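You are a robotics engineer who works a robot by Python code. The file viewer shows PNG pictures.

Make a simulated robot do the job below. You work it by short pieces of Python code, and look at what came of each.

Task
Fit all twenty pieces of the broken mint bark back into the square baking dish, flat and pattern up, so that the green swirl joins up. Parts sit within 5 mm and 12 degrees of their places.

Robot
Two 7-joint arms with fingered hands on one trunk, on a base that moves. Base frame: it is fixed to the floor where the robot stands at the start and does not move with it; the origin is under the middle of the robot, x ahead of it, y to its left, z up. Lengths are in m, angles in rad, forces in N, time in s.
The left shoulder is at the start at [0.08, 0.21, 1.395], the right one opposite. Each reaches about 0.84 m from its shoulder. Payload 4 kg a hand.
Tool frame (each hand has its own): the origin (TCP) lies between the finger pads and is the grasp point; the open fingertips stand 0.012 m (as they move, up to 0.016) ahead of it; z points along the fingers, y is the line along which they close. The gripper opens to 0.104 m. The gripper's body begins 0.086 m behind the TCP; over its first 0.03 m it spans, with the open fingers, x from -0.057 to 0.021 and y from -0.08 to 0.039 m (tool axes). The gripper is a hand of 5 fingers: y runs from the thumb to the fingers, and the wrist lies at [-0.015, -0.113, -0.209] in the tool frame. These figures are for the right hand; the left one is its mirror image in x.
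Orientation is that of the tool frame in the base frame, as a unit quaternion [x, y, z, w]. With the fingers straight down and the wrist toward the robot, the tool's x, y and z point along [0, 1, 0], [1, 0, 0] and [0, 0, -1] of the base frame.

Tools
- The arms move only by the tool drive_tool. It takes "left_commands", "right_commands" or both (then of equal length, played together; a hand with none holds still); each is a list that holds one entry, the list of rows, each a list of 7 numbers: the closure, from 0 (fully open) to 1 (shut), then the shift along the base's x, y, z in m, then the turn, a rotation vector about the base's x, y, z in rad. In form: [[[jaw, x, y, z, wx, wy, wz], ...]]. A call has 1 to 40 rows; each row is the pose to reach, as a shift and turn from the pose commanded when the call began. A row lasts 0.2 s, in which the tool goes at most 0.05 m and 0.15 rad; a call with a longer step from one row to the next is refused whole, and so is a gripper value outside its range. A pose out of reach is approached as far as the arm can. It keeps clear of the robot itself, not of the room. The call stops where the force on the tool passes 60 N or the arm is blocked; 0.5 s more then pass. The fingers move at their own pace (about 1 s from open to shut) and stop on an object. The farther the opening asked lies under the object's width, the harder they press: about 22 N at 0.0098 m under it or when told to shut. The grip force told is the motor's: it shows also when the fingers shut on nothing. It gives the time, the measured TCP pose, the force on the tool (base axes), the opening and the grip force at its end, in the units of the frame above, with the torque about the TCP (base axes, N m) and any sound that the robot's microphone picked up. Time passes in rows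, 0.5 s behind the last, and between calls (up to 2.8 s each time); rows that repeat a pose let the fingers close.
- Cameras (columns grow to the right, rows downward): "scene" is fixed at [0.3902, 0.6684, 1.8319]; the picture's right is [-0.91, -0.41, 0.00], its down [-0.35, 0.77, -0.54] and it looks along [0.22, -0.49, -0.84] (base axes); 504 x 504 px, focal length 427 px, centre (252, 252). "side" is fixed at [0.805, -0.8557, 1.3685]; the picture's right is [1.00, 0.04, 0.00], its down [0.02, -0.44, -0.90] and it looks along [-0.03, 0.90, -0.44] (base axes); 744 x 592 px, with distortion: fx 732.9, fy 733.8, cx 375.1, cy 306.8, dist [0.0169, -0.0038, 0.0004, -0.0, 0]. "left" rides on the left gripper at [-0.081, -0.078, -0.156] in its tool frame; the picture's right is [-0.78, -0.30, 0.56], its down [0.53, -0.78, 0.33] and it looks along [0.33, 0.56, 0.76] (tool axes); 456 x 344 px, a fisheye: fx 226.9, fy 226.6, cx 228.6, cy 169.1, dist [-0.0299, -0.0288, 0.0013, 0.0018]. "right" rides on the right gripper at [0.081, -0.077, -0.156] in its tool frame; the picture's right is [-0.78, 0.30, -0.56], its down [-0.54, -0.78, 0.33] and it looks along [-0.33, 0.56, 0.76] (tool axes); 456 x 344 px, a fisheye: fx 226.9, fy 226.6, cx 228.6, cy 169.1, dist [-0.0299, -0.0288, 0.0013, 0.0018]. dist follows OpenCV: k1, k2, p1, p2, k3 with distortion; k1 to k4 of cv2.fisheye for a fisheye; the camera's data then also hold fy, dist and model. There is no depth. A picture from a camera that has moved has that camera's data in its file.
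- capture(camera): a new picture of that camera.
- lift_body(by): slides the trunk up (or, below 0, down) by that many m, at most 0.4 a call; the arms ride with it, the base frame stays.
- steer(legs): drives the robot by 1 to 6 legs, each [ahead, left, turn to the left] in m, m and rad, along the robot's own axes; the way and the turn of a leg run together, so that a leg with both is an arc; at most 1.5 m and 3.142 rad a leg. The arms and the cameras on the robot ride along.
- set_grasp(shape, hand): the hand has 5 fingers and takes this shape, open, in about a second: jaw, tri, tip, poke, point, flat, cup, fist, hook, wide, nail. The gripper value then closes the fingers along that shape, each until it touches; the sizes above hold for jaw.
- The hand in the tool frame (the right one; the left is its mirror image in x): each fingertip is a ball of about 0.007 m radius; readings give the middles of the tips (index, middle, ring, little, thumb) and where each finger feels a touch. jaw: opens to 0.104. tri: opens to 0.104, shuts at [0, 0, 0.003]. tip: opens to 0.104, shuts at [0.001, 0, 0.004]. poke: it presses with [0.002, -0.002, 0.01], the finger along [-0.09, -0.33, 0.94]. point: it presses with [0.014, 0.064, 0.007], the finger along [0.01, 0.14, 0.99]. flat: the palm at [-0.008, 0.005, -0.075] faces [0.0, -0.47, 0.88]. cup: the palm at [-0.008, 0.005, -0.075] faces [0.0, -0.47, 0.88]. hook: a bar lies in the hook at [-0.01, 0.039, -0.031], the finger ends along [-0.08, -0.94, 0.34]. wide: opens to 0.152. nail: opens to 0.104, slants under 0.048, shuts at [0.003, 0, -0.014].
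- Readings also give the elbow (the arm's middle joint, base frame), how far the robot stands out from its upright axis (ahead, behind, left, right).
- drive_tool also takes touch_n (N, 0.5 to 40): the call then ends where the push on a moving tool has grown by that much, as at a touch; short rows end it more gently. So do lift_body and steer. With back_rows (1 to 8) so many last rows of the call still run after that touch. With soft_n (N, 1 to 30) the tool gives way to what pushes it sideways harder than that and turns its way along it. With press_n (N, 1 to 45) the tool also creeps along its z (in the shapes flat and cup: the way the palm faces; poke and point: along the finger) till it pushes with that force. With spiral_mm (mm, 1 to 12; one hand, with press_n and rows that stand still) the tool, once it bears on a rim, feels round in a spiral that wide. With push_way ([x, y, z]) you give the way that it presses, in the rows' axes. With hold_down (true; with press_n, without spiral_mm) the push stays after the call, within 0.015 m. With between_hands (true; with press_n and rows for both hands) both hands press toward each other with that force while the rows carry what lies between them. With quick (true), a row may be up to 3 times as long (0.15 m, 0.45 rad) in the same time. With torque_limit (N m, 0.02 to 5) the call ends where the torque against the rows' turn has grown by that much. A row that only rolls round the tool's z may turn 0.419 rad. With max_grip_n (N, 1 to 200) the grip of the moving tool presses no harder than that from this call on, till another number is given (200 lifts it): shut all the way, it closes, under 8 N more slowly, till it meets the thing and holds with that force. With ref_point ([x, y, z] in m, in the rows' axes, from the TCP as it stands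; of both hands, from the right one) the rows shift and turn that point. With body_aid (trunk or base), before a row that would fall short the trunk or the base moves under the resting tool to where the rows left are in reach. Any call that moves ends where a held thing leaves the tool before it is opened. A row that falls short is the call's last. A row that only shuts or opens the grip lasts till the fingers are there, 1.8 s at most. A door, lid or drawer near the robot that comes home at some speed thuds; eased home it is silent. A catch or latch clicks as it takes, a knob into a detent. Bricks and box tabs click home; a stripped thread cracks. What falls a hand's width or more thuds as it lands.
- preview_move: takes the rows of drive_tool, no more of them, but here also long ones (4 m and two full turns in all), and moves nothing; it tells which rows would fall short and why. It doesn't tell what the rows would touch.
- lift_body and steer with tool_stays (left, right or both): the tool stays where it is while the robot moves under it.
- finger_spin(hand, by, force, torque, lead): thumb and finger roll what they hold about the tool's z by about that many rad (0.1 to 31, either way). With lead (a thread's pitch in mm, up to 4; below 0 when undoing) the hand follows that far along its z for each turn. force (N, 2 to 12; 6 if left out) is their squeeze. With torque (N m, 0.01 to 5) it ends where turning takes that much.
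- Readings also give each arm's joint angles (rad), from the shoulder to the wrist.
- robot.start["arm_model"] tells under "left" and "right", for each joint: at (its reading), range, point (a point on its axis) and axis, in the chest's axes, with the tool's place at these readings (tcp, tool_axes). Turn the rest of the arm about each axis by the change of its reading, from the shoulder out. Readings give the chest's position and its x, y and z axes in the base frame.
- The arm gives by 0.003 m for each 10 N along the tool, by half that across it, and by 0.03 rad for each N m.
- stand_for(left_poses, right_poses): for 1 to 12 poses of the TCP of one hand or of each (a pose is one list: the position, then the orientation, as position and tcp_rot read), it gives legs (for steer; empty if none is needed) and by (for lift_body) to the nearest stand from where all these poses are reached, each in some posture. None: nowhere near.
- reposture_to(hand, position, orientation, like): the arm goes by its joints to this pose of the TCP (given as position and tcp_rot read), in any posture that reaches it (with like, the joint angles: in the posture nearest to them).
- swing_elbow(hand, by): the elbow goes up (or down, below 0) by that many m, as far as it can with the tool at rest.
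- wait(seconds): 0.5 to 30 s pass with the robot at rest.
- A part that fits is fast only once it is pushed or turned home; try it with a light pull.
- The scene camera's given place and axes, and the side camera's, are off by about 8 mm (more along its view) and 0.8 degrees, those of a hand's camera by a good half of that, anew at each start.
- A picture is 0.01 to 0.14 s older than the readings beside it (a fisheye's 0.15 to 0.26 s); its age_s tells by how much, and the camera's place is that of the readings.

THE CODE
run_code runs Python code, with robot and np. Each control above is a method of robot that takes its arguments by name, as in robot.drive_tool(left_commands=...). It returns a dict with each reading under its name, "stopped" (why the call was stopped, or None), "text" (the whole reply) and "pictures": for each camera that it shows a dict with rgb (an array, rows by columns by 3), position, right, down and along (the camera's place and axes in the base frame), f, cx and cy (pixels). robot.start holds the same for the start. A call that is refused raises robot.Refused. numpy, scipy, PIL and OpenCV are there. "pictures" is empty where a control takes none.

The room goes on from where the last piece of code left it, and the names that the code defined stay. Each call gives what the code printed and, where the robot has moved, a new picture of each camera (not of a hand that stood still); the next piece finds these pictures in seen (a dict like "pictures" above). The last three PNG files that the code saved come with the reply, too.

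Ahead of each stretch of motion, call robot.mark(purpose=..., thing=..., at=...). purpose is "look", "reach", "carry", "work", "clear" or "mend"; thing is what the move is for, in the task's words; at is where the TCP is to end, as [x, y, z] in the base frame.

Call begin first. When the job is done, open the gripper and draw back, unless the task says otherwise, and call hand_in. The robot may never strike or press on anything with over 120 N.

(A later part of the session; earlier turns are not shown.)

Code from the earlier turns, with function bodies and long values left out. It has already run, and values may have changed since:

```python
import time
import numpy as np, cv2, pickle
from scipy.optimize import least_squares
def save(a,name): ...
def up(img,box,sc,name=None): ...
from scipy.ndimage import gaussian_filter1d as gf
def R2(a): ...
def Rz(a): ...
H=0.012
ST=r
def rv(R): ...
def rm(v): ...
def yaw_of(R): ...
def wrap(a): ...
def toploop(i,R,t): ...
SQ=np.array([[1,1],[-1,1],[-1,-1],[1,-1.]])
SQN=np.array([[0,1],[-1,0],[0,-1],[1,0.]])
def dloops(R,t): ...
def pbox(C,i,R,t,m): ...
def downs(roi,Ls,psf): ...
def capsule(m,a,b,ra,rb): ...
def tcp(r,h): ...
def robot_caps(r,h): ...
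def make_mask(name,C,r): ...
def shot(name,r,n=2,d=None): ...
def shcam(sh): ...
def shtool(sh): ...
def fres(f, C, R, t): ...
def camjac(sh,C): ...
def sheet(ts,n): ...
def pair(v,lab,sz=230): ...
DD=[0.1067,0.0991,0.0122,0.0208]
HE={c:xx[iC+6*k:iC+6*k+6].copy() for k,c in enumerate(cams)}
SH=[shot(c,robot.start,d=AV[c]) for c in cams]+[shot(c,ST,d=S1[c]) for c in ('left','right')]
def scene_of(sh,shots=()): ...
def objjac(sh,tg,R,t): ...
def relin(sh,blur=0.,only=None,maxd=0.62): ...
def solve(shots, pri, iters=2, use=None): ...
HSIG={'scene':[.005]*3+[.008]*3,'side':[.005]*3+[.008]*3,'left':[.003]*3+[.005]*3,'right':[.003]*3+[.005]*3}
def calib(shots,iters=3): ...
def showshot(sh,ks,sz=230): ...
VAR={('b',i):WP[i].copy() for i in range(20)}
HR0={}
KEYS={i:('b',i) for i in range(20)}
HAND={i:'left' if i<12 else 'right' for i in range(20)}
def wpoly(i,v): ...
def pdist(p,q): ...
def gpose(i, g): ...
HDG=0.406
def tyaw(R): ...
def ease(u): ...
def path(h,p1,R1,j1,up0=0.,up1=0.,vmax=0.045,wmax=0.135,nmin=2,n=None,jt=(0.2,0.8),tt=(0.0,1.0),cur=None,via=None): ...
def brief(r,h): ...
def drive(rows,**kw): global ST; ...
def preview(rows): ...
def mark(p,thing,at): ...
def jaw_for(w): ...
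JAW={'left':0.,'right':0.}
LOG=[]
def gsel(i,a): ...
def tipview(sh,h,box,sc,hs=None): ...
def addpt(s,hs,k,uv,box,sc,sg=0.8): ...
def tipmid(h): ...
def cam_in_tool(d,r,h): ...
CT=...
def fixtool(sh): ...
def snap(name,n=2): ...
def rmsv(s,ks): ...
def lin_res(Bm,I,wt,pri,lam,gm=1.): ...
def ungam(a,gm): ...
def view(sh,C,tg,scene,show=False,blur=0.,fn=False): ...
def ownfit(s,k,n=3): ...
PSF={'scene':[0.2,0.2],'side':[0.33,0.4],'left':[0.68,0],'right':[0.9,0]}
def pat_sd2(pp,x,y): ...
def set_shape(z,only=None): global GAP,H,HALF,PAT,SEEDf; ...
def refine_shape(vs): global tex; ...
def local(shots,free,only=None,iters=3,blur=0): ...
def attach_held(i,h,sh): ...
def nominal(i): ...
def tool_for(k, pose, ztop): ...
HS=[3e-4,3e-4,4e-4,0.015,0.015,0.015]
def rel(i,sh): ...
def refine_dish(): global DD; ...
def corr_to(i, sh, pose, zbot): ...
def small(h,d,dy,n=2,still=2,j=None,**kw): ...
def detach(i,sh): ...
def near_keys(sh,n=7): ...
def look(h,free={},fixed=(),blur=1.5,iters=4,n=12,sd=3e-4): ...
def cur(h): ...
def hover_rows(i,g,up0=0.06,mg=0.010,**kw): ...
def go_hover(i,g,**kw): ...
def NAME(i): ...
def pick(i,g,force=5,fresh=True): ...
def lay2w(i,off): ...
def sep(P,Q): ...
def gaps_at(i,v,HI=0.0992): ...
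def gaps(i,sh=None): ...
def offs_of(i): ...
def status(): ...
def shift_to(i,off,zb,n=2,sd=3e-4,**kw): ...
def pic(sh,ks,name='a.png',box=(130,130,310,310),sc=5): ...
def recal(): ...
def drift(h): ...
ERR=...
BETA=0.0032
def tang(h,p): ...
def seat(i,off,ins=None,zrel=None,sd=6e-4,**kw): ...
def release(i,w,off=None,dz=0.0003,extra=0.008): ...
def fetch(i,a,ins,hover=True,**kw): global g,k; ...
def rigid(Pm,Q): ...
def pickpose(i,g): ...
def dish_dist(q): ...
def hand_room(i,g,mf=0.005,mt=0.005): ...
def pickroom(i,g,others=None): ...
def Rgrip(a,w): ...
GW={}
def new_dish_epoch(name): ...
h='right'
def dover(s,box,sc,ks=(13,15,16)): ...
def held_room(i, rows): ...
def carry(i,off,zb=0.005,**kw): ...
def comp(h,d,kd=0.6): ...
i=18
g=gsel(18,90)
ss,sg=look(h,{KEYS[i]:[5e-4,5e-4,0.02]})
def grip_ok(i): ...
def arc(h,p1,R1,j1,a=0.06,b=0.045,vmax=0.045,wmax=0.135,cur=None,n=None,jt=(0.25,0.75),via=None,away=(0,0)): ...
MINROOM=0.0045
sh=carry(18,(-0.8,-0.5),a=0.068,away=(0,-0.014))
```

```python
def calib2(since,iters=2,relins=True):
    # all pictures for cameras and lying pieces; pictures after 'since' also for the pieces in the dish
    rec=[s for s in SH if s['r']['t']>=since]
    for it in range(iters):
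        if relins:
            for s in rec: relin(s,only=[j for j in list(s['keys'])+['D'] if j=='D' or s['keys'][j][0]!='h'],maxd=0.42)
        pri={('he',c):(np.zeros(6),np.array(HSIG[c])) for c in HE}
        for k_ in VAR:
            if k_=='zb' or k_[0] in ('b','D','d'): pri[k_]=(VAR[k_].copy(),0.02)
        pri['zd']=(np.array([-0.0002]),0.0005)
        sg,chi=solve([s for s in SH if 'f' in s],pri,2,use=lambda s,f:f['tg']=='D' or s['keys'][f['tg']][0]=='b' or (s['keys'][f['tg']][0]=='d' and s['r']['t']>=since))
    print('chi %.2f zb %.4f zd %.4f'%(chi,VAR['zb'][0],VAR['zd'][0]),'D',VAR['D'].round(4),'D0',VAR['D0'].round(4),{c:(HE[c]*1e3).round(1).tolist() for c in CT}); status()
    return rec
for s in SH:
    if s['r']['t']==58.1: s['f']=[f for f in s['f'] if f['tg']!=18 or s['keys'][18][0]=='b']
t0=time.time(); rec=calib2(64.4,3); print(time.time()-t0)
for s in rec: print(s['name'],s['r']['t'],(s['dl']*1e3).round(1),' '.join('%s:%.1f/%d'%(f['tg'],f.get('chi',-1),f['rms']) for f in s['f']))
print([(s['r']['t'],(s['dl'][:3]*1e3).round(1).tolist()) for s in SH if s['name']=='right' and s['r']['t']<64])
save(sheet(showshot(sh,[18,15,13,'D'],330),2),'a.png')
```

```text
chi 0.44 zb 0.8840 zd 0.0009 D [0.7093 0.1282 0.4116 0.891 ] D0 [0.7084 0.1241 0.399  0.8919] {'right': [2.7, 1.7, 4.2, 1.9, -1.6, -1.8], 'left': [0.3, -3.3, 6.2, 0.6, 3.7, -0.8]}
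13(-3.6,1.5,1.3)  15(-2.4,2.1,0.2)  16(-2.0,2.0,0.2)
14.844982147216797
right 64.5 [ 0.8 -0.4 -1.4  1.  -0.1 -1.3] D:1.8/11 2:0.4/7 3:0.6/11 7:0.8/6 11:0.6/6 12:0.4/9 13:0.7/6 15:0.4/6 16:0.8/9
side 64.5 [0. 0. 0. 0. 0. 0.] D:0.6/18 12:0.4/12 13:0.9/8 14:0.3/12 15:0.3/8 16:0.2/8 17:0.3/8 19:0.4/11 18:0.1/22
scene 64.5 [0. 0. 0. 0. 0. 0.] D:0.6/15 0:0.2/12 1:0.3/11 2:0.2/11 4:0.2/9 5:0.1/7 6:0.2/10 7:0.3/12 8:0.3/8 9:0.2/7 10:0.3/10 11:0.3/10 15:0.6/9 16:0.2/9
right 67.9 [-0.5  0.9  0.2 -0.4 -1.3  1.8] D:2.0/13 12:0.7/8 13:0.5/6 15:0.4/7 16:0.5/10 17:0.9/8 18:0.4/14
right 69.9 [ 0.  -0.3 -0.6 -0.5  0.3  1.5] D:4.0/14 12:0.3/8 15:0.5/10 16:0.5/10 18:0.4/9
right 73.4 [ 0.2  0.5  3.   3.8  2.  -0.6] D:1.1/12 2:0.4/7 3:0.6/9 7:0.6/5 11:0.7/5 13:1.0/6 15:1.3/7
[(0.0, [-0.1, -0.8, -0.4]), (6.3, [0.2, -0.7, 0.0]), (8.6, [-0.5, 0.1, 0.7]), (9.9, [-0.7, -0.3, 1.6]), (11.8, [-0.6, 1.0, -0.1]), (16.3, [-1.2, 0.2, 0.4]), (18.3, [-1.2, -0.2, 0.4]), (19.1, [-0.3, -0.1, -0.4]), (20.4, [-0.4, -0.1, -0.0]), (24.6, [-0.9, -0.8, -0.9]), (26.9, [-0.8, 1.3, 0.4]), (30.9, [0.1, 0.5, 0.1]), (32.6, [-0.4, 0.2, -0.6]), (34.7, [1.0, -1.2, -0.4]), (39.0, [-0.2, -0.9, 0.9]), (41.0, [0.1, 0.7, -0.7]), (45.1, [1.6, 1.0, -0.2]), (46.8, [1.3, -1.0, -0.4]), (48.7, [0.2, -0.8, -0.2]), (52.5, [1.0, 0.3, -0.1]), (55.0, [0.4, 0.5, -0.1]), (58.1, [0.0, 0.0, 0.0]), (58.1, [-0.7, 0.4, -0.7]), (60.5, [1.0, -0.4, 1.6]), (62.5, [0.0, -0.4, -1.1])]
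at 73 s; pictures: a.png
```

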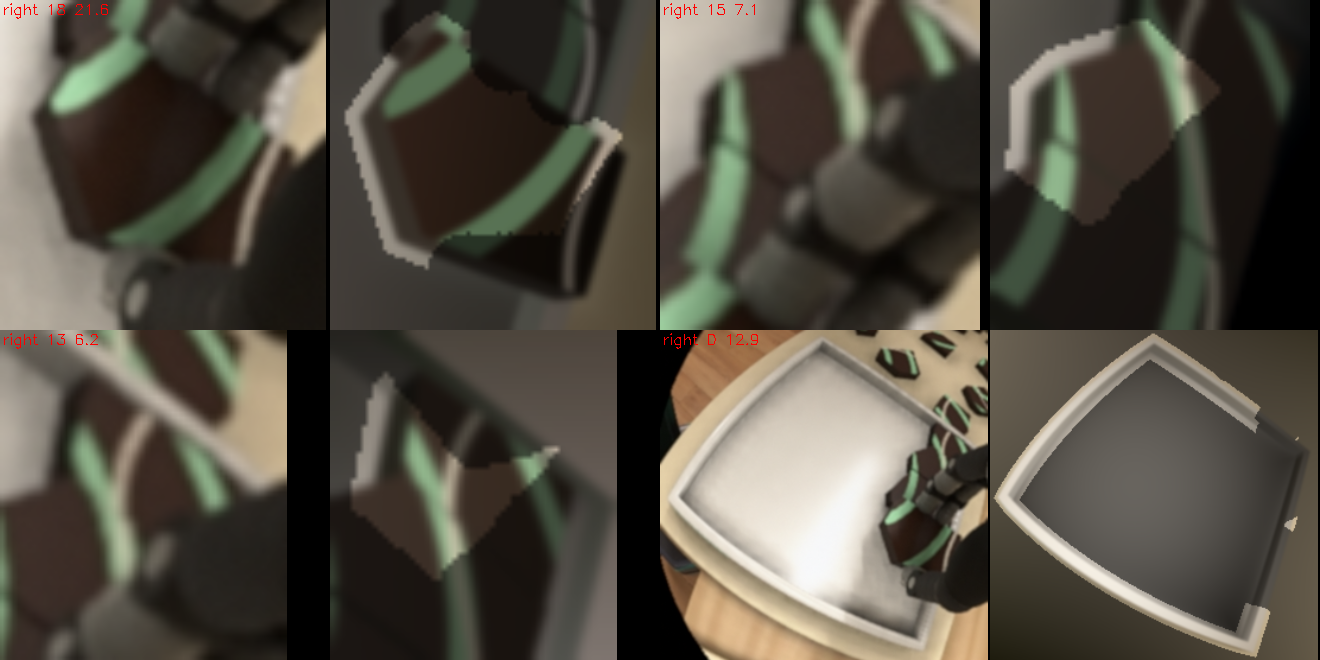

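```python
def rimview(s,box,sc):
    s_=scene_of(s); C=shcam(s); I=C.img; x0,y0,x1,y1=box; c_=I[y0:y1,x0:x1]; lo,hi=np.percentile(c_,[8,99.5]); im=up((I-lo)/(hi-lo)*255,box,sc).copy()
    for l,col in zip(dloops(*s_['D'][:2]),[(255,0,0),(255,0,255),(0,160,0),(0,0,255)]):
        for k_ in range(4):
            for u in (C.proj(l[k_]+np.linspace(0,1,40)[:,None]*(l[(k_+1)%4]-l[k_]))-box[:2]+.5)*sc-.5: cv2.circle(im,tuple(u.round().astype(int)),2,col,-1)
    return im
save(rimview(rec[4],(60,90,210,290),6),'a.png'); save(rimview(rec[5],(0,130,250,320),5.5),'b.png'); save(rimview(rec[0],(0,30,250,260),5),'c.png')
```

```text
at 73 s; pictures: a.png, b.png, c.png
```

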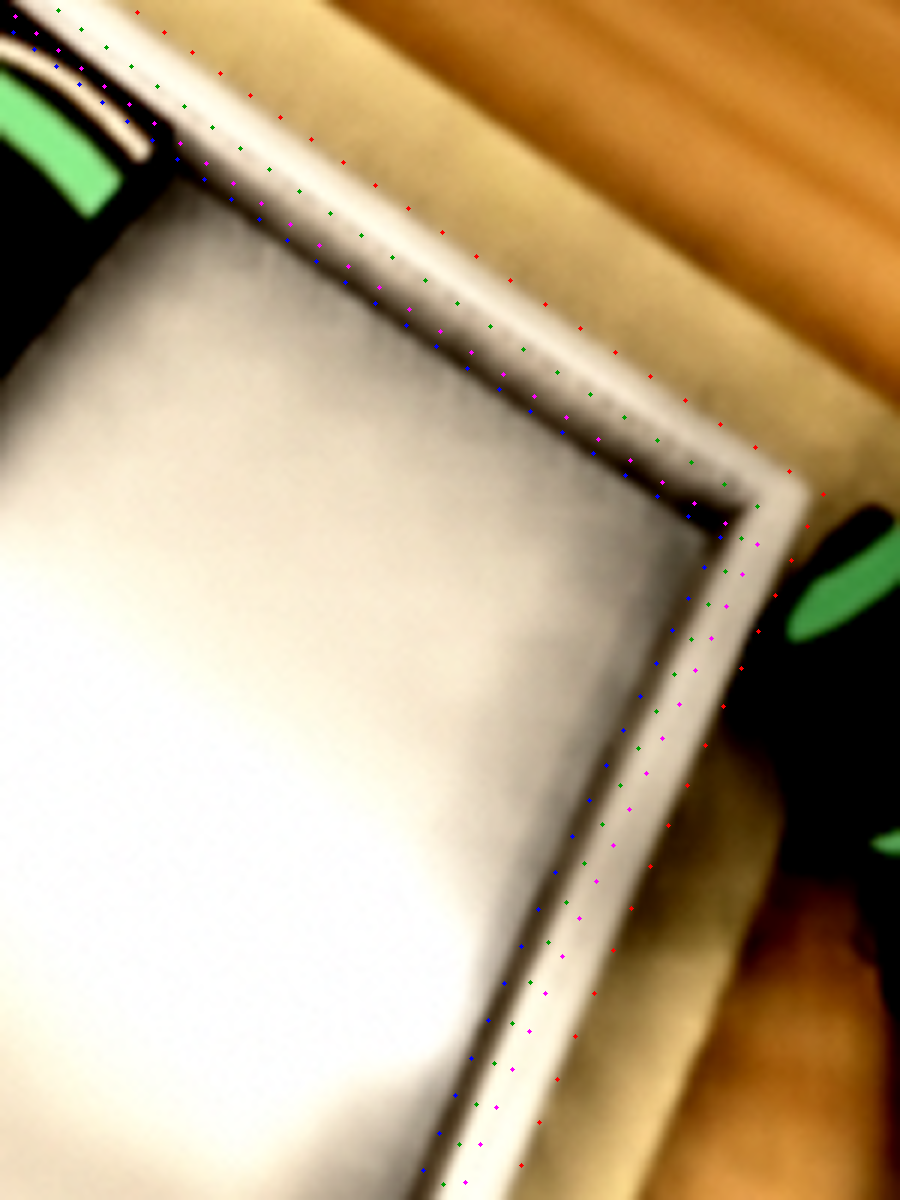

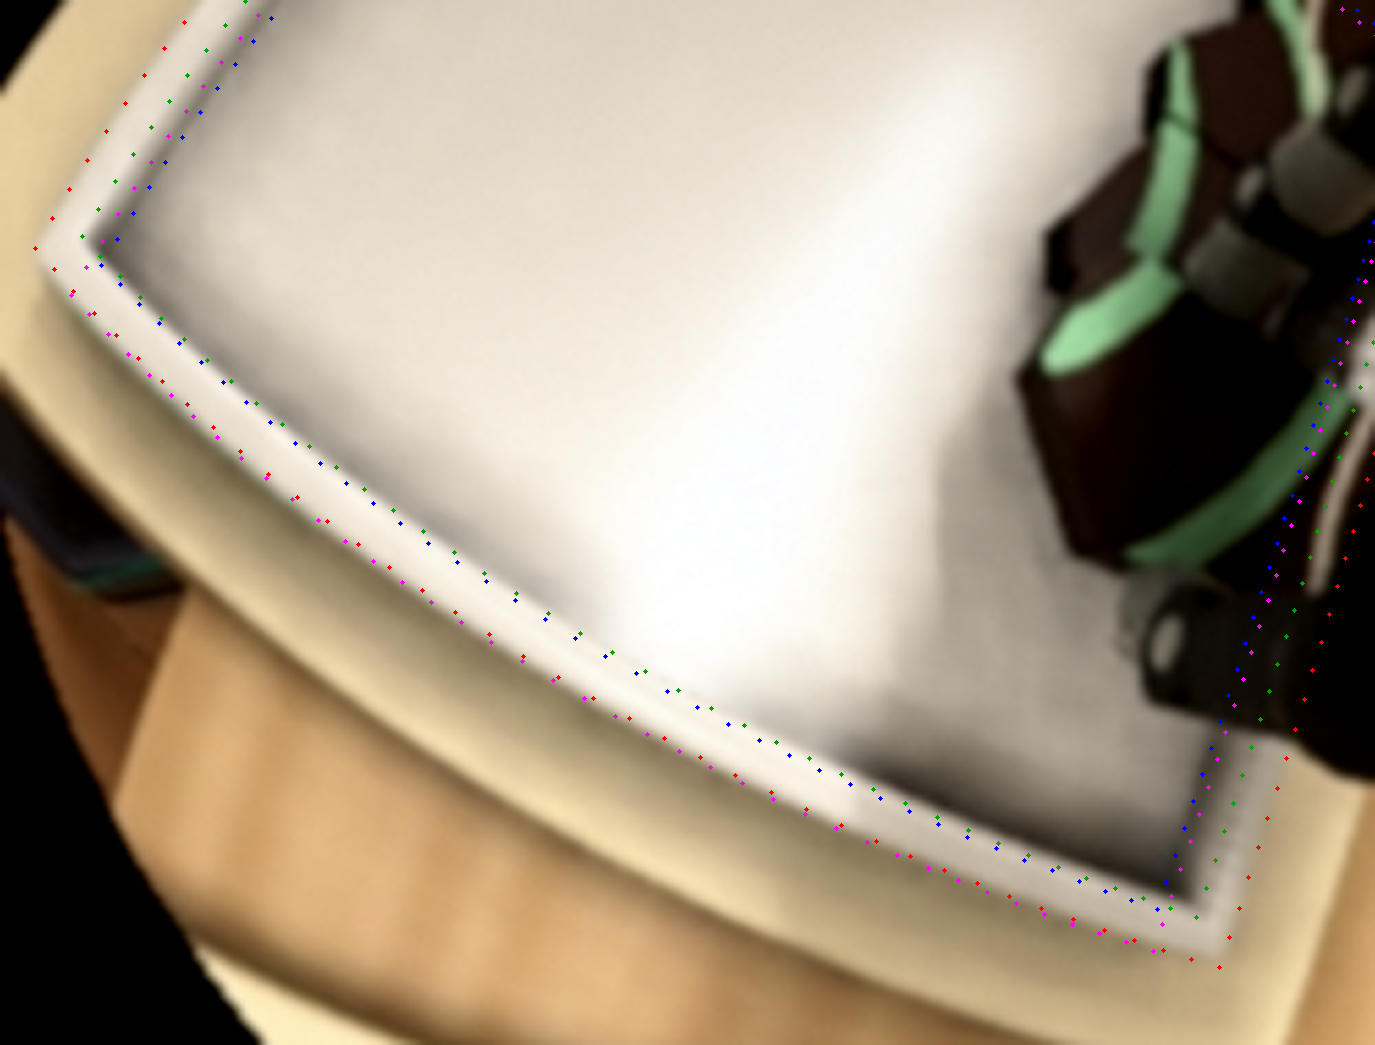

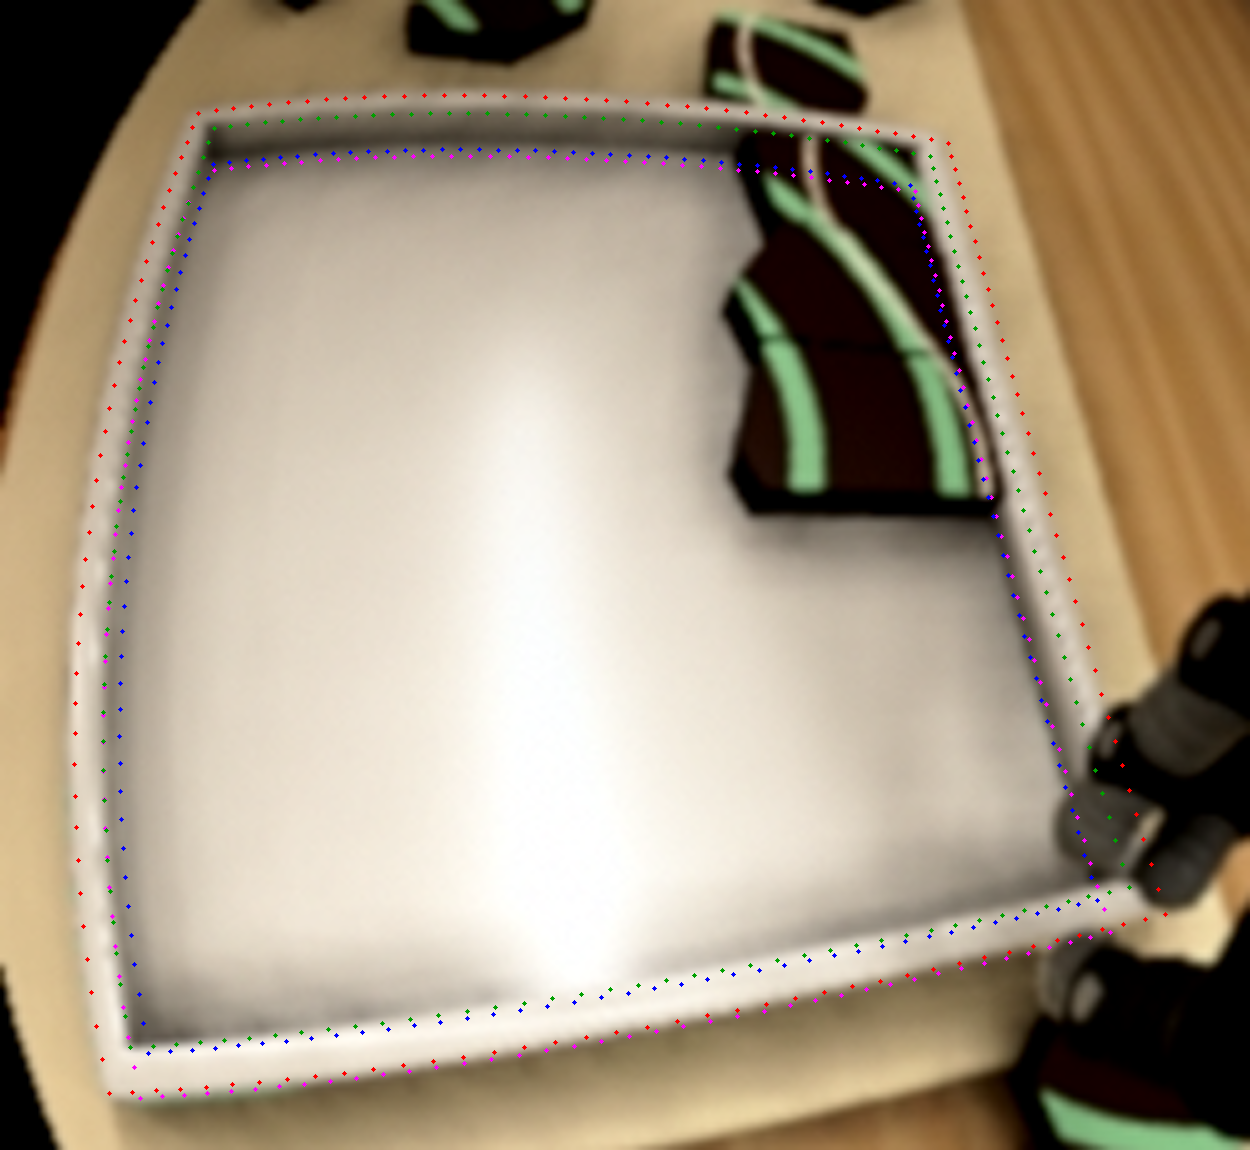

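```python
lib9=r'''
DP=np.array([0.1070,0.0992,0.003,0.0122])   # outer half, inner half, rim radius, depth
def edge_pts(ty,k,ss_,R,t,cp,dp):
    ho,hi,rb,dep=dp; n=np.r_[SQN[k],0]; e=np.array([-n[1],n[0],0]); c=R.T@(cp-t); cn,cz=c@n,c[2]
    if ty=='C': q=np.array([hi,-dep])
    else:
        o=np.array([ho-rb if ty=='A' else hi+rb,-rb]); v=np.array([cn,cz])-o; L=np.linalg.norm(v); a=np.arctan2(v[1],v[0])+np.arccos(rb/L)*(-1 if ty=='A' else 1)
        q=o+rb*np.array([np.cos(a),np.sin(a)])
    return (np.outer(ss_,e)+n*q[0]+[0,0,q[1]])@R.T+t,cn
def dish_edges(sh,C,scene,rng=4.0):
    R,t,_=scene['D']; I=np.asarray(C.img,np.float32); lum=I.mean(-1); chroma=I[...,0]-1.06*I[...,2]; Hh,Ww=lum.shape
    ms=[np.asarray(sh['mask'],np.uint8).copy() for _ in range(2)]
    for j,(Rj,tj,l) in scene.items():
        if j=='D' or pbox(C,j,Rj,tj,0) is None: continue
        lp=toploop(j,Rj,tj); u=cv2.convexHull(C.proj(np.vstack([lp,lp-H*Rj[:,2]])).astype(np.float32)).round().astype(np.int32)
        if l!='dish':
            for m in ms: cv2.fillPoly(m,[u],0); cv2.polylines(m,[u],True,0,3)
        else: cv2.fillPoly(ms[1],[u],0); cv2.polylines(ms[1],[u],True,0,5)
    out=[]; ss_=np.linspace(-0.092,0.092,36); o=np.arange(-rng-3,rng+3.01,0.25); sg=PSF[sh['name']][0]
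    for k in range(4):
        for ty in 'ABC':
            X,cn=edge_pts(ty,k,ss_,R,t,C.p,DP)
            if not {'A':cn<DP[0]+0.004,'B':cn>DP[1]+0.004,'C':cn<DP[1]-0.04}[ty]: continue
            ok=((X-C.p)@C.R[:,2])/np.linalg.norm(X-C.p,axis=1)>0.45
            u=C.proj(X); tg=C.proj(edge_pts(ty,k,ss_+1e-3,R,t,C.p,DP)[0])-u; tg/=np.linalg.norm(tg,axis=1,keepdims=True); nr=np.c_[tg[:,1],-tg[:,0]]
            du=C.proj(X+R@np.r_[SQN[k],0]*1e-3)-u; nr*=np.sign((nr*du).sum(1))[:,None]; ppm=(nr*du).sum(1)
            P=(u[:,None,None]+nr[:,None,None]*o[None,:,None,None]+tg[:,None,None]*np.array([-1.5,-.5,.5,1.5])[None,None,:,None]).astype(np.float32).reshape(len(u),-1,2)
            pr=cv2.remap(chroma if ty=='A' else lum,P[...,0],P[...,1],cv2.INTER_LINEAR).reshape(len(u),len(o),4).mean(-1)
            mk=cv2.remap(ms[ty=='C'],P[...,0],P[...,1],cv2.INTER_NEAREST,borderValue=0).reshape(len(u),len(o),4).min(-1)
            g=np.gradient(gf(pr,2.0,axis=1),0.25,axis=1)*(-1 if ty=='C' else 1)
            for a in np.where(ok)[0]:
                w=np.abs(o)<=min(rng,max(1.5,3.0*ppm[a])); j=np.argmax(np.where(w,g[a],-1e9))
                if not (w[j-1] and w[j+1]) or g[a,j]<{'A':5,'B':6,'C':4}[ty] or mk[a,max(j-8,0):j+9].min()==0: continue
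                e=o[j]+0.25*0.5*(g[a,j-1]-g[a,j+1])/(g[a,j-1]-2*g[a,j]+g[a,j+1]-1e-9)
                out.append((ty,k,ss_[a],u[a]+nr[a]*e,nr[a],ppm[a]))
    return out
def edge_res(E,C,R,t,dp):
    r=np.zeros(len(E))
    for key in {e[:2] for e in E}:
        ii=[a for a,e in enumerate(E) if e[:2]==key]; X,_=edge_pts(*key,np.array([E[a][2] for a in ii]),R,t,C.p,dp)
        r[ii]=((C.proj(X)-np.array([E[a][3] for a in ii]))*np.array([E[a][4] for a in ii])).sum(1)
    return r
ESIG={'A':0.25,'B':0.3,'C':0.6}
def dish_view(sh,C,scene,blur=0):
    E=dish_edges(sh,C,scene); sh['E']=E
    if len(E)<8: return None
    R,t,_=scene['D']; r0=edge_res(E,C,R,t,DP); J=[]
    for k in range(6):
        dv=C.R[:,k%3]*1e-4; J.append(((edge_res(E,C,R,t+dv,DP) if k<3 else edge_res(E,C,rm(dv)@R,t,DP))-r0)/1e-4)
    J=np.array(J).T; keys=[e[:2] for e in E]; Hm=np.diag(1/np.array([.03]*3+[.3]*3)**2); g=np.zeros(6)
    for key in set(keys):
        ii=np.array([a for a,q in enumerate(keys) if q==key])
        if len(ii)<4: continue
        s=np.array([E[a][2] for a in ii]); dev=r0[ii]-np.median(r0[ii]); dev-=np.polyval(np.polyfit(s,np.clip(dev,-1,1),1),s); ii=ii[np.abs(dev)<0.6]; s=s[np.abs(dev)<0.6]
        if len(ii)<4: continue
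        sb=np.hypot(ESIG[key[0]],0.2*np.mean([E[a][5] for a in ii])); S=0.3**2*np.eye(len(ii))+sb**2*(0.6+0.4*np.exp(-(s[:,None]-s)**2/0.07**2)); Si=np.linalg.inv(S)
        Hm+=J[ii].T@Si@J[ii]; g+=J[ii].T@Si@r0[ii]
    W=np.linalg.cholesky(Hm).T
    return dict(tg='D',R=C.R.T@R,t=C.R.T@(t-C.p),W=W,b=W@-np.linalg.solve(Hm,g),rms=8.,n=len(E))
def relin(sh,blur=0.,only=None,maxd=0.62):
    C=shcam(sh); sc=scene_of(sh); fs=[]
    for k in sc:
        if only is not None and k not in only: continue
        if sh['name'] in ('left','right') and np.linalg.norm(sc[k][1]-C.p)>maxd+(0.1 if k=='D' else 0): continue
        f=view(sh,C,k,sc,blur=blur) if k!='D' else dish_view(sh,C,sc)
        if f: fs.append(f)
    sh['f']=fs
'''
open('lib9.py','w').write(lib9); exec(lib9)
VAR['D'][3]=VAR['D0'][3]=0.8922; VAR['D'][:2]-=R2(HDG)@[0.001,0]; VAR['zd'][:]=-0.0002
def fit_dish(verbose=True):
    global DP
    data=[]
    for s in SH:
        if 'f' not in s or (s['name'] in CT and len([f for f in s['f'] if f['tg']!='D'])<3) or (s['name'] not in CT and s['r']['t'] not in (0,64.5)): continue
        C=shcam(s); E=dish_edges(s,C,scene_of(s))
        if len(E)>8: data.append((s,C,E))
    def f(x,split=False):
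        out=[]
        for s,C,E in data:
            D=x[0:3] if s.get('Dk','D')=='D0' else x[3:6]
            r=edge_res(E,C,Rz(D[2]),np.r_[D[:2],x[6]],x[7:]); out.append(r if split else r/np.array([ESIG[e[0]] for e in E]))
        return out if split else np.concatenate(out)
    x0=np.r_[VAR['D0'][:3],VAR['D'][:3],VAR['D'][3],DP]; so=least_squares(f,x0,loss='soft_l1',x_scale=1e-3,diff_step=None); x=so.x
    VAR['D0'][:]=np.r_[x[:3],x[6]]; VAR['D'][:]=x[3:7]; DP=x[7:].copy(); print(x.round(4))
    if verbose:
        for (s,C,E),r in zip(data,f(x,True)):
            print(s['name'],s['r']['t'],' '.join('%s%s:%.1f'%(key[0],'LNRF'[key[1]],np.median([r[a]/E[a][5] for a,e in enumerate(E) if e[:2]==key])) for key in sorted({e[:2] for e in E}) if sum(e[:2]==key for e in E)>4))
fit_dish(False); fit_dish()
```

```text
[0.7082 0.1241 0.3985 0.7074 0.1277 0.4215 0.8935 0.1073 0.0995 0.0022
 0.0141]
[0.7082 0.1241 0.3984 0.7073 0.1277 0.4219 0.894  0.1073 0.0995 0.0029
 0.0145]
scene 0.0 AN:0.4 AR:-0.6 AF:1.3 BL:0.6 CR:-0.9 CF:1.3
side 0.0 AL:0.9 AF:0.4 BN:-0.0 BR:-0.9 CL:-0.4 CF:-0.1
left 0.0 AR:-0.8 AF:-0.5 BL:0.3 BN:-0.4 CR:0.2 CF:0.8
left 6.3 AN:-0.9 AR:0.3 AF:0.2 BL:-0.2 CR:0.9 CF:0.6
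right 6.3 AF:0.1 BR:0.7 CL:2.9 CF:1.1
right 8.6 AF:0.2 BR:-0.1
left 8.6 AN:-1.3 AR:1.0 AF:1.5 BL:-0.3 CR:1.4 CF:1.2
right 16.3 AL:-0.1 AN:-0.2 AF:-0.3 CL:0.5 CN:0.5 CF:-0.4
right 18.3 AL:-0.2 AN:-0.2 AF:-0.3 CL:0.1 CN:0.4 CF:-0.4
right 19.1 AL:0.0 AN:-0.1 AF:-0.7 CL:0.3 CN:0.5 CF:-0.7
right 20.4 AL:-0.1 AN:-0.3 AF:-0.4 CL:0.2 CN:0.4 CF:-0.4
right 30.9 AR:-0.2 AF:-0.2 BL:-0.0 CR:-0.7
right 32.6 AR:-1.0 AF:-0.4 BL:0.1 CR:-1.1
right 34.7 AR:0.2 AF:-0.1 BL:-0.1 CR:-0.3
right 45.1 AR:-0.1 AF:-0.1 CR:-0.5
right 46.8 AR:0.2 AF:-0.2 CR:-0.0
right 48.7 AR:-0.1 AF:-0.4 CR:-0.4
right 58.1 AL:0.4 AN:0.2 AF:0.0 BR:0.5 CL:-0.2 CN:1.9 CF:0.0
right 60.5 AL:-0.3 AF:0.2 BR:0.0 CL:-0.5 CF:-0.2
right 62.5 AL:-0.1 AF:0.0 BR:-0.5 CL:-0.4 CF:-0.5
right 64.5 AL:-0.2 AN:-0.1 AF:0.1 BR:-0.0 CL:-0.6 CN:1.1 CF:0.0
side 64.5 BN:-0.2 BR:-0.4
scene 64.5 AR:-0.4 AF:0.6 CR:-0.6 CF:1.7
right 67.9 AR:0.1 AF:-0.0 CF:-0.0
right 69.9 AR:0.1 AF:0.1 CF:-0.1
right 73.4 AL:0.2 AN:1.0 BR:-0.2 CL:-0.4 CN:1.5
at 73 s; pictures: none, as the robot has not moved
```

```python
DD=[0.1073,0.0995,0.0143,0.022]; VAR['zd'][:]=-0.002
def redish():
    for s in SH:
        if 'f' in s and any(f['tg']=='D' for f in s['f']):
            f=dish_view(s,shcam(s),scene_of(s)); s['f']=[q for q in s['f'] if q['tg']!='D']+([f] if f else [])
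def calib2(since,iters=2,relins=True):
    rec=[s for s in SH if s['r']['t']>=since]
    for it in range(iters):
        redish()
        if relins:
            for s in rec: relin(s,only=[j for j in list(s['keys'])+['D'] if j=='D' or s['keys'][j][0]!='h'],maxd=0.42)
        pri={('he',c):(np.zeros(6),np.array(HSIG[c])) for c in HE}
        for k_ in VAR:
            if k_=='zb' or k_[0] in ('b','D','d'): pri[k_]=(VAR[k_].copy(),0.02)
        pri['zd']=(np.array([-0.002]),0.001)
        sg,chi=solve([s for s in SH if 'f' in s],pri,2,use=lambda s,f:f['tg']=='D' or s['keys'][f['tg']][0]=='b' or (s['keys'][f['tg']][0]=='d' and s['r']['t']>=since))
    print('chi %.2f zb %.4f zd %.4f'%(chi,VAR['zb'][0],VAR['zd'][0]),'D',VAR['D'].round(4),'D0',VAR['D0'].round(4),{c:(HE[c]*1e3).round(1).tolist() for c in CT}); status()
    return rec
for it in range(2): rec=calib2(64.4,2); fit_dish(False)
rec=calib2(64.4,1)
for s in rec: print(s['name'],s['r']['t'],(s['dl']*1e3).round(1),' '.join('%s:%.1f'%(f['tg'],f.get('chi',-1)) for f in s['f']))
gs=[s for s in SH if s['name']=='right' and s['r']['t']==69.9][0]; k=attach_held(18,'right',gs)
sg=local([sh],{k:HS},only=['D',18,13,15,16,3,7,2,11]); print(rel(18,sh),(VAR[k]*1e3).round(1)); gaps(18,sh)
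```

```text
chi 0.43 zb 0.8836 zd -0.0019 D [0.7074 0.1279 0.422  0.8935] D0 [0.7082 0.1242 0.3995 0.8936] {'right': [2.2, 1.8, 4.5, 2.0, -0.2, -1.5], 'left': [-0.0, -3.8, 6.6, -0.9, 4.9, -0.8]}
13(-0.8,0.1,0.8)  15(0.0,0.8,-0.4)  16(0.0,0.7,-0.4)
[0.7082 0.1242 0.3985 0.7074 0.1279 0.4217 0.8935 0.1073 0.0995 0.0027
 0.0144]
chi 0.43 zb 0.8836 zd -0.0018 D [0.7074 0.1279 0.4219 0.8934] D0 [0.7082 0.1242 0.3995 0.8935] {'right': [2.2, 1.8, 4.5, 1.9, -0.2, -1.5], 'left': [-0.0, -3.8, 6.6, -0.9, 4.9, -0.8]}
13(-0.8,0.1,0.7)  15(0.0,0.7,-0.5)  16(0.1,0.7,-0.4)
[0.7082 0.1242 0.3986 0.7074 0.1279 0.4216 0.8934 0.1073 0.0995 0.0027
 0.0144]
chi 0.43 zb 0.8836 zd -0.0018 D [0.7074 0.1279 0.4219 0.8934] D0 [0.7082 0.1242 0.3995 0.8934] {'right': [2.2, 1.8, 4.5, 1.9, -0.2, -1.5], 'left': [-0.1, -3.8, 6.6, -0.9, 4.9, -0.9]}
13(-0.8,0.1,0.8)  15(0.0,0.7,-0.4)  16(0.1,0.7,-0.4)
right 64.5 [ 0.8 -0.3 -1.4  0.6  0.5 -0.4] D:0.5 2:0.3 3:0.8 7:0.8 11:0.7 12:0.4 13:0.8 15:0.4 16:0.5
side 64.5 [0. 0. 0. 0. 0. 0.] D:1.6 12:0.3 13:0.8 14:0.3 15:0.3 16:0.3 17:0.4 19:0.4 18:0.1
scene 64.5 [0. 0. 0. 0. 0. 0.] D:1.8 0:0.2 1:0.3 2:0.3 4:0.2 5:0.1 6:0.2 7:0.3 8:0.2 9:0.2 10:0.3 11:0.2 15:0.3 16:0.3
right 67.9 [-0.3  1.   0.1 -0.1 -1.6  2.1] D:0.2 12:0.7 13:0.3 15:0.4 16:0.4 17:0.9 18:0.4
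right 69.9 [ 0.2 -0.2 -0.7 -0.4 -0.7  1.6] D:0.2 12:0.2 15:0.4 16:0.3 18:0.5
right 73.4 [ 0.1  0.5  3.5 -0.   2.1 -1.4] D:0.9 2:0.3 3:0.8 7:0.6 11:0.7 13:0.6 15:1.2
in hand [-0.3  1.   2.5]
   right [ 0.   0.5  3.5 -0.1  1.9 -1.5] D:0.7/8 2:0.3/6 3:0.8/6 7:0.6/5 11:0.7/5 13:0.6/5 15:1.1/6 18:0.7/20
piece 18 off (0.6, -2.4) mm, -0.6 deg; bottom 5.2 mm over the rim; tilt [ 0.2 -1.2] [-0.2  0.7  2.9 -8.9 -1.7 -2.5]
   gaps {16: 4.0, 'far': 0.4}
at 73 s; pictures: none, as the robot has not moved
```

```python
old_sh=sh; s_new=snap('right',3); sg=local([s_new],{k:HS},only=['D',18,13,15,16,3,7,2,11],blur=1.5,iters=4)
print(rel(18,s_new),(shtool(s_new)[1]-shtool(old_sh)[1])*1e3,s_new['d']['position']-old_sh['d']['position'],s_new['d']['age_s'],old_sh['d']['age_s']); gaps(18,s_new)
print([(l[2]['t'],len(l[0]['right'])) for l in LOG[-8:]])
```

```text
right [ 0.1  0.4  3.5  0.   2.3 -1.4] D:0.9/8 2:0.4/7 3:0.7/6 7:0.6/5 11:0.7/5 13:0.7/5 15:1.3/7 18:0.6/22
piece 18 off (0.7, -2.5) mm, -0.5 deg; bottom 5.0 mm over the rim; tilt [ 0.1 -1.6] [ 0.09008557 -0.07374777 -0.03052366] [0. 0. 0.] 0.217 0.217
   gaps {16: 4.1, 'far': 0.4}
[(55.0, 5), (58.1, 17), (60.5, 7), (62.5, 5), (64.5, 12), (67.9, 9), (69.9, 5), (73.4, 16)]
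at 73 s; pictures: none, as the robot has not moved
```

```python
s2=snap('side'); s2['mate']=s_new; print(s2['d']['age_s'],shtool(s_new)[1],tcp(ST,'right')[1])
a_=tipview(s2,'right',(340,255,420,325),9,s_new); b_=tipview(s2,'right',(340,255,420,325),9,None)
def addloop(im,s,R,t,box,sc):
    lp=toploop(18,R,t)
    for l in (lp,lp-H*R[:,2]): cv2.polylines(im,[((shcam(s).proj(l)-box[:2]+.5)*sc-.5).round().astype(np.int32)],True,(255,255,0),1)
addloop(a_,s2,*scene_of(s2)[18][:2],(340,255),9); s2['mate']=None; addloop(b_,s2,*scene_of(s2)[18][:2],(340,255),9)
save(np.hstack([a_,b_]),'a.png')
```

```text
0.048 [0.78492708 0.12543351 0.91313573] [0.7842 0.1244 0.9104]
at 73 s; pictures: a.png
```

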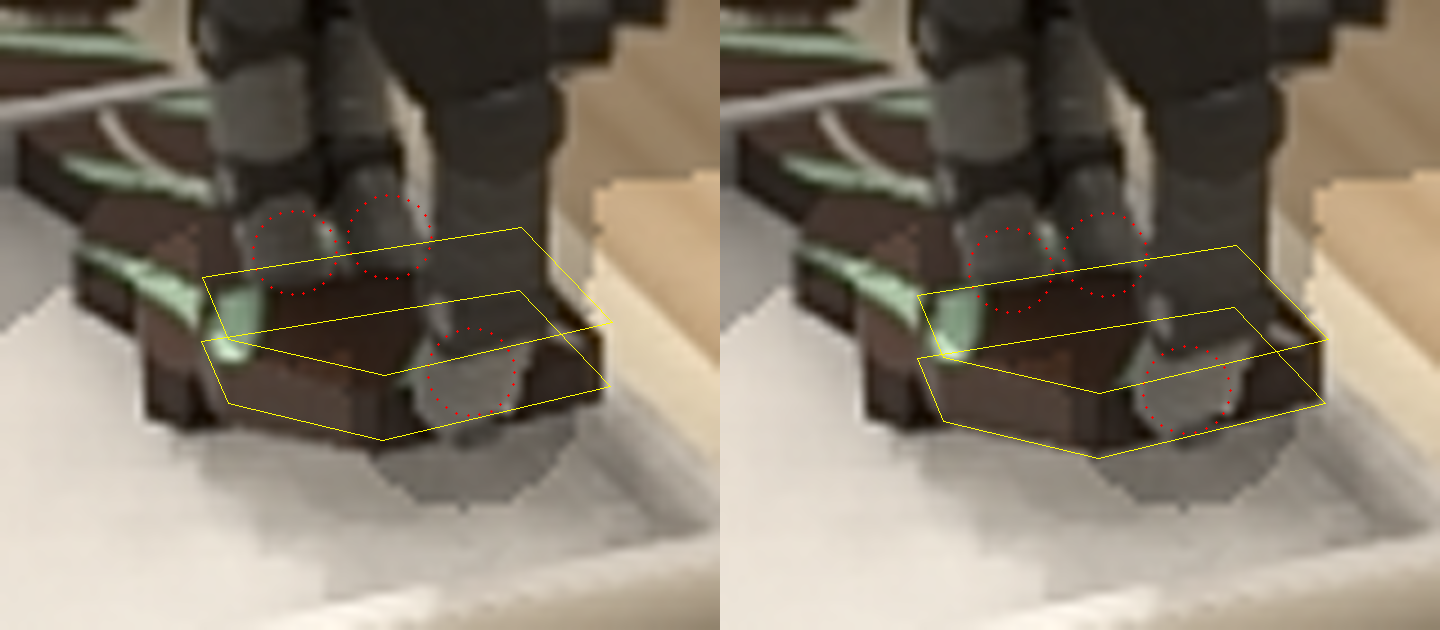

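```python
SH[:]=[s for s in SH if s is not s_new and s is not s2]; old_sh['loose']=4
src=open('lib8.py').read()
def drive(rows,**kw):
    global ST
    n=0
    for v in rows.values():
        m=0
        while m+1<len(v) and np.allclose(v[-2-m],v[-1],atol=1e-5): m+=1
        n=max(n,2-m)
    rows={h:v+[v[-1]]*n for h,v in rows.items()}
    r=robot.drive_tool(**{h+'_commands':[v] for h,v in rows.items()},**kw); ST=r
    for h,v in rows.items(): JAW[h]=v[-1][0]; brief(r,h)
    LOG.append((rows,kw,{k:v for k,v in r.items() if k!='pictures'}))
    return r
def brief(r,h):
    R,p=tcp(r,h); t=r.get(h+'_touch')
    print('%s t%.1f p%s yaw%.1f op%.1f gf%.1f F%s touch%s%s'%(h,r['t'],p.round(4),np.degrees(wrap(tyaw(R)-HDG)),r[h+'_opening']*1e3,r[h+'_grasp_force'],r.get(h+'_mean force',r[h+'_contact_force']),[None if t[q] is None else round((t[q][2]-r[h+'_fingertips'][q][2])*1e3,1) for q in (0,1,4)] if t else None,' STOP '+str(r['stopped']) if r['stopped'] else ''))
    ex=[l for l in r['text'].split('\n') if not l.startswith(('t:','left_','right_','trunk tr','robot x','stands out','chest ','left joints','right joints','stopped'))]
    if ex: print('  ',ex)
ST=robot.wait(seconds=0.5); brief(ST,'right')
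ss,sg=look('right',{k:HS}); sh=ss[0]; print(rel(18,sh),(VAR[k]*1e3).round(1),(shtool(sh)[1]-shtool(old_sh)[1])*1e3); gaps(18,sh); status()
s2=snap('side'); s2['mate']=sh; s2['mask'][:]=True; a_=tipview(s2,'right',(340,255,420,325),9,sh); addloop(a_,s2,*scene_of(s2)[18][:2],(340,255),9)
save(np.hstack([a_,up(255*(s2['d']['rgb']/255)**0.6,(340,255,420,325),9)]),'a.png'); SH.pop()
```

```text
right t73.9 p[0.7844 0.1243 0.9107] yaw90.3 op38.2 gf5.8 F[-0.25, -0.26, -0.39] touch[-0.7, -0.1, 0.1]
   right [-0.4  0.6 -0.3  1.3  0.8  1.2] D:0.7/8 2:0.5/6 3:0.6/6 7:0.5/5 11:0.4/5 13:0.1/5 15:0.7/6 18:0.5/19
piece 18 off (0.3, -2.9) mm, -0.1 deg; bottom 1.4 mm over the rim; tilt [-0.4 -1.7] [ -0.2   0.7   3.1 -18.3  -8.9 -11.7] [-0.05846913 -0.55401669 -3.59027243]
   gaps {16: 4.4, 'far': 0.7}
13(-0.8,0.2,0.8)  15(-0.1,0.8,-0.7)  16(0.1,0.7,-0.4)
at 74 s; pictures: scene, side, a.png
```

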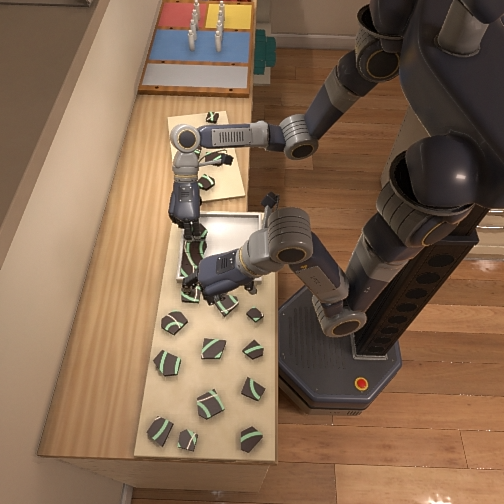

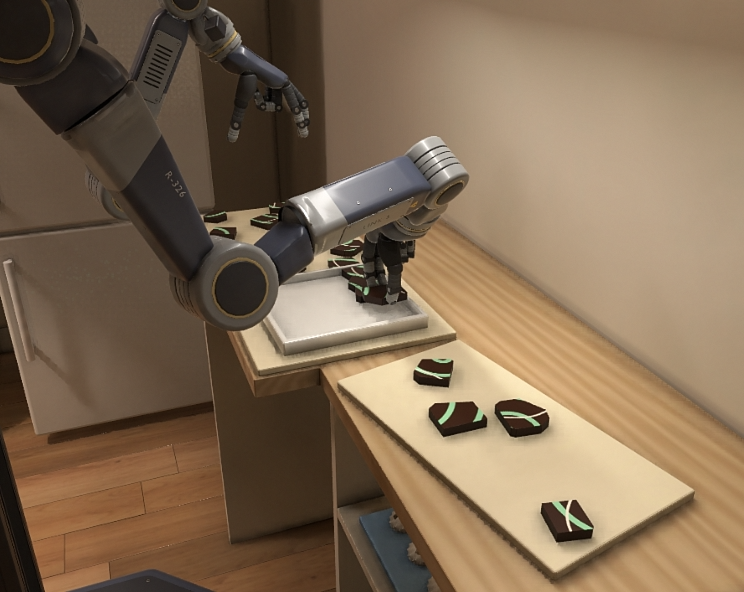

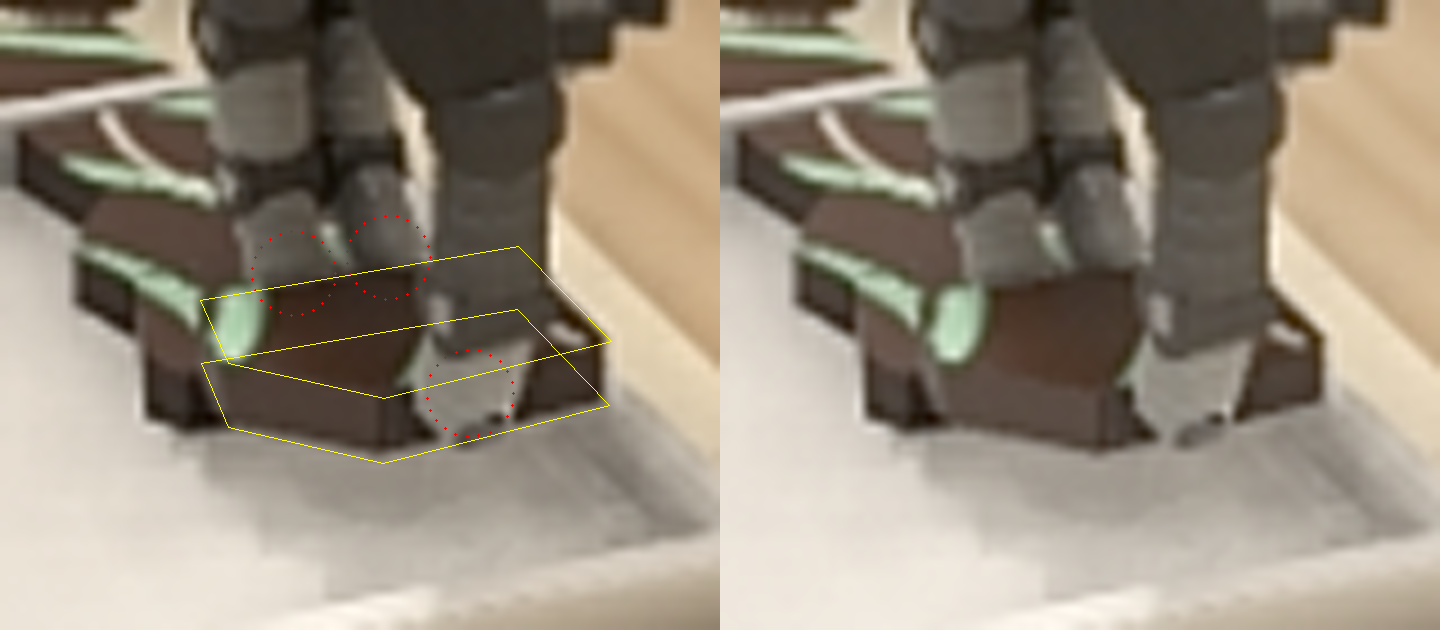

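```python
for s in SH:
    if s['name']=='right' and s['r']['t'] in (8.6,9.9,16.3,24.6,30.9,39.0,45.1,52.5,58.1,60.5,64.5,67.9): s['loose']=2
src=open('lib5.py').read()
src=src.replace("for k in (n0+1,1) for q in (roi.U,roi.V)]","for k in (n0+1,2,1) for q in (roi.U,roi.V)]").replace("lam[-2:]=3;","lam[-2:]=3; lam[-4:-2]=2;")
open('lib5.py','w').write(src); exec(src); exec(lib9); DP=np.array([0.1073,0.0995,0.0027,0.0144])
HS=[3e-4,3e-4,2e-4,0.008,0.008,0.015]
CLR=0.0008; TIPZ={'right':0.0108,'left':0.0108}
def zrel_for(i,off):
    h=HAND[i]; k=KEYS[i]; Rg,p=tool_for(k,lay2w(i,off),0); D=VAR['D']; z=D[3]+VAR['zd'][0]
    for q in np.array(ST[h+'_fingertips'])[[0,1,4]]:
        for e in (0,0.003,0.007):
            x=np.abs(R2(D[2]).T@((p+Rg@(q+[0,np.sign(q[1])*e,0]))[:2]-D[:2])).max(); dx=max(abs(x-0.1034)-0.0012-0.001,0)
            if dx<0.0097: z=max(z,D[3]-0.0027+np.sqrt(0.0097**2-dx**2)-0.007)
    return z+TIPZ[h]+CLR-D[3]
seat0=seat
def seat(i,off,ins=None,**kw):
    zr=zrel_for(i,off); print('   release height %.1f'%(zr*1e3)); return seat0(i,off,ins,zrel=zr,**kw)
def comp(h,d,kd=0.6):
    t_,L=tang(h,cur(h)[1]); dr=drift(h); e=np.clip(-dr@t_,-BETA*L,BETA*L); m=d@t_
    s=m+np.clip(m/0.0006,-1,1)*BETA*L+e; o=d-m*t_+s*t_-kd*(dr-(dr@t_)*t_)
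    return o
t_,L=tang('right',cur('right')[1]); ERR['right']=[np.zeros(3)]*5+[-0.0012*t_]
sh=seat(18,(0.3,1.4),ins=(-0.5,-2.9)); pic(sh,[13,15,16,18])
```

```text
release height 9.8
right t75.8 p[0.7829 0.1291 0.9051] yaw90.3 op38.2 gf5.9 F[-0.05, -0.19, -0.04] touch[-1.0, -0.2, -0.5]
   mean F [-0.05, -0.19, -0.04]
   right [-0.7  0.4 -0.1  1.9 -0.2  1.1] D:0.7/8 2:0.4/7 3:0.7/6 7:0.6/5 11:0.3/5 13:0.2/8 15:0.6/9 18:0.6/11
   cum [-0.1 -0.2  0.3] went off by [-0.5  0.6  0.3] mm, yaw -0.1 tilt [-0.2  1.7]
piece 18 off (-0.5, 2.7) mm, 0.7 deg; bottom -4.7 mm over the rim; tilt [-0.6 -1.4] | tool over rim 10.2 in hand [-0.1  0.9  3. ]
   gaps {16: -1.5, 'far': 1.3}
13(-0.8,0.1,0.5)  15(0.0,0.8,-0.1)  16(0.1,0.7,-0.4)
at 76 s; pictures: scene, right, side, a.png
```

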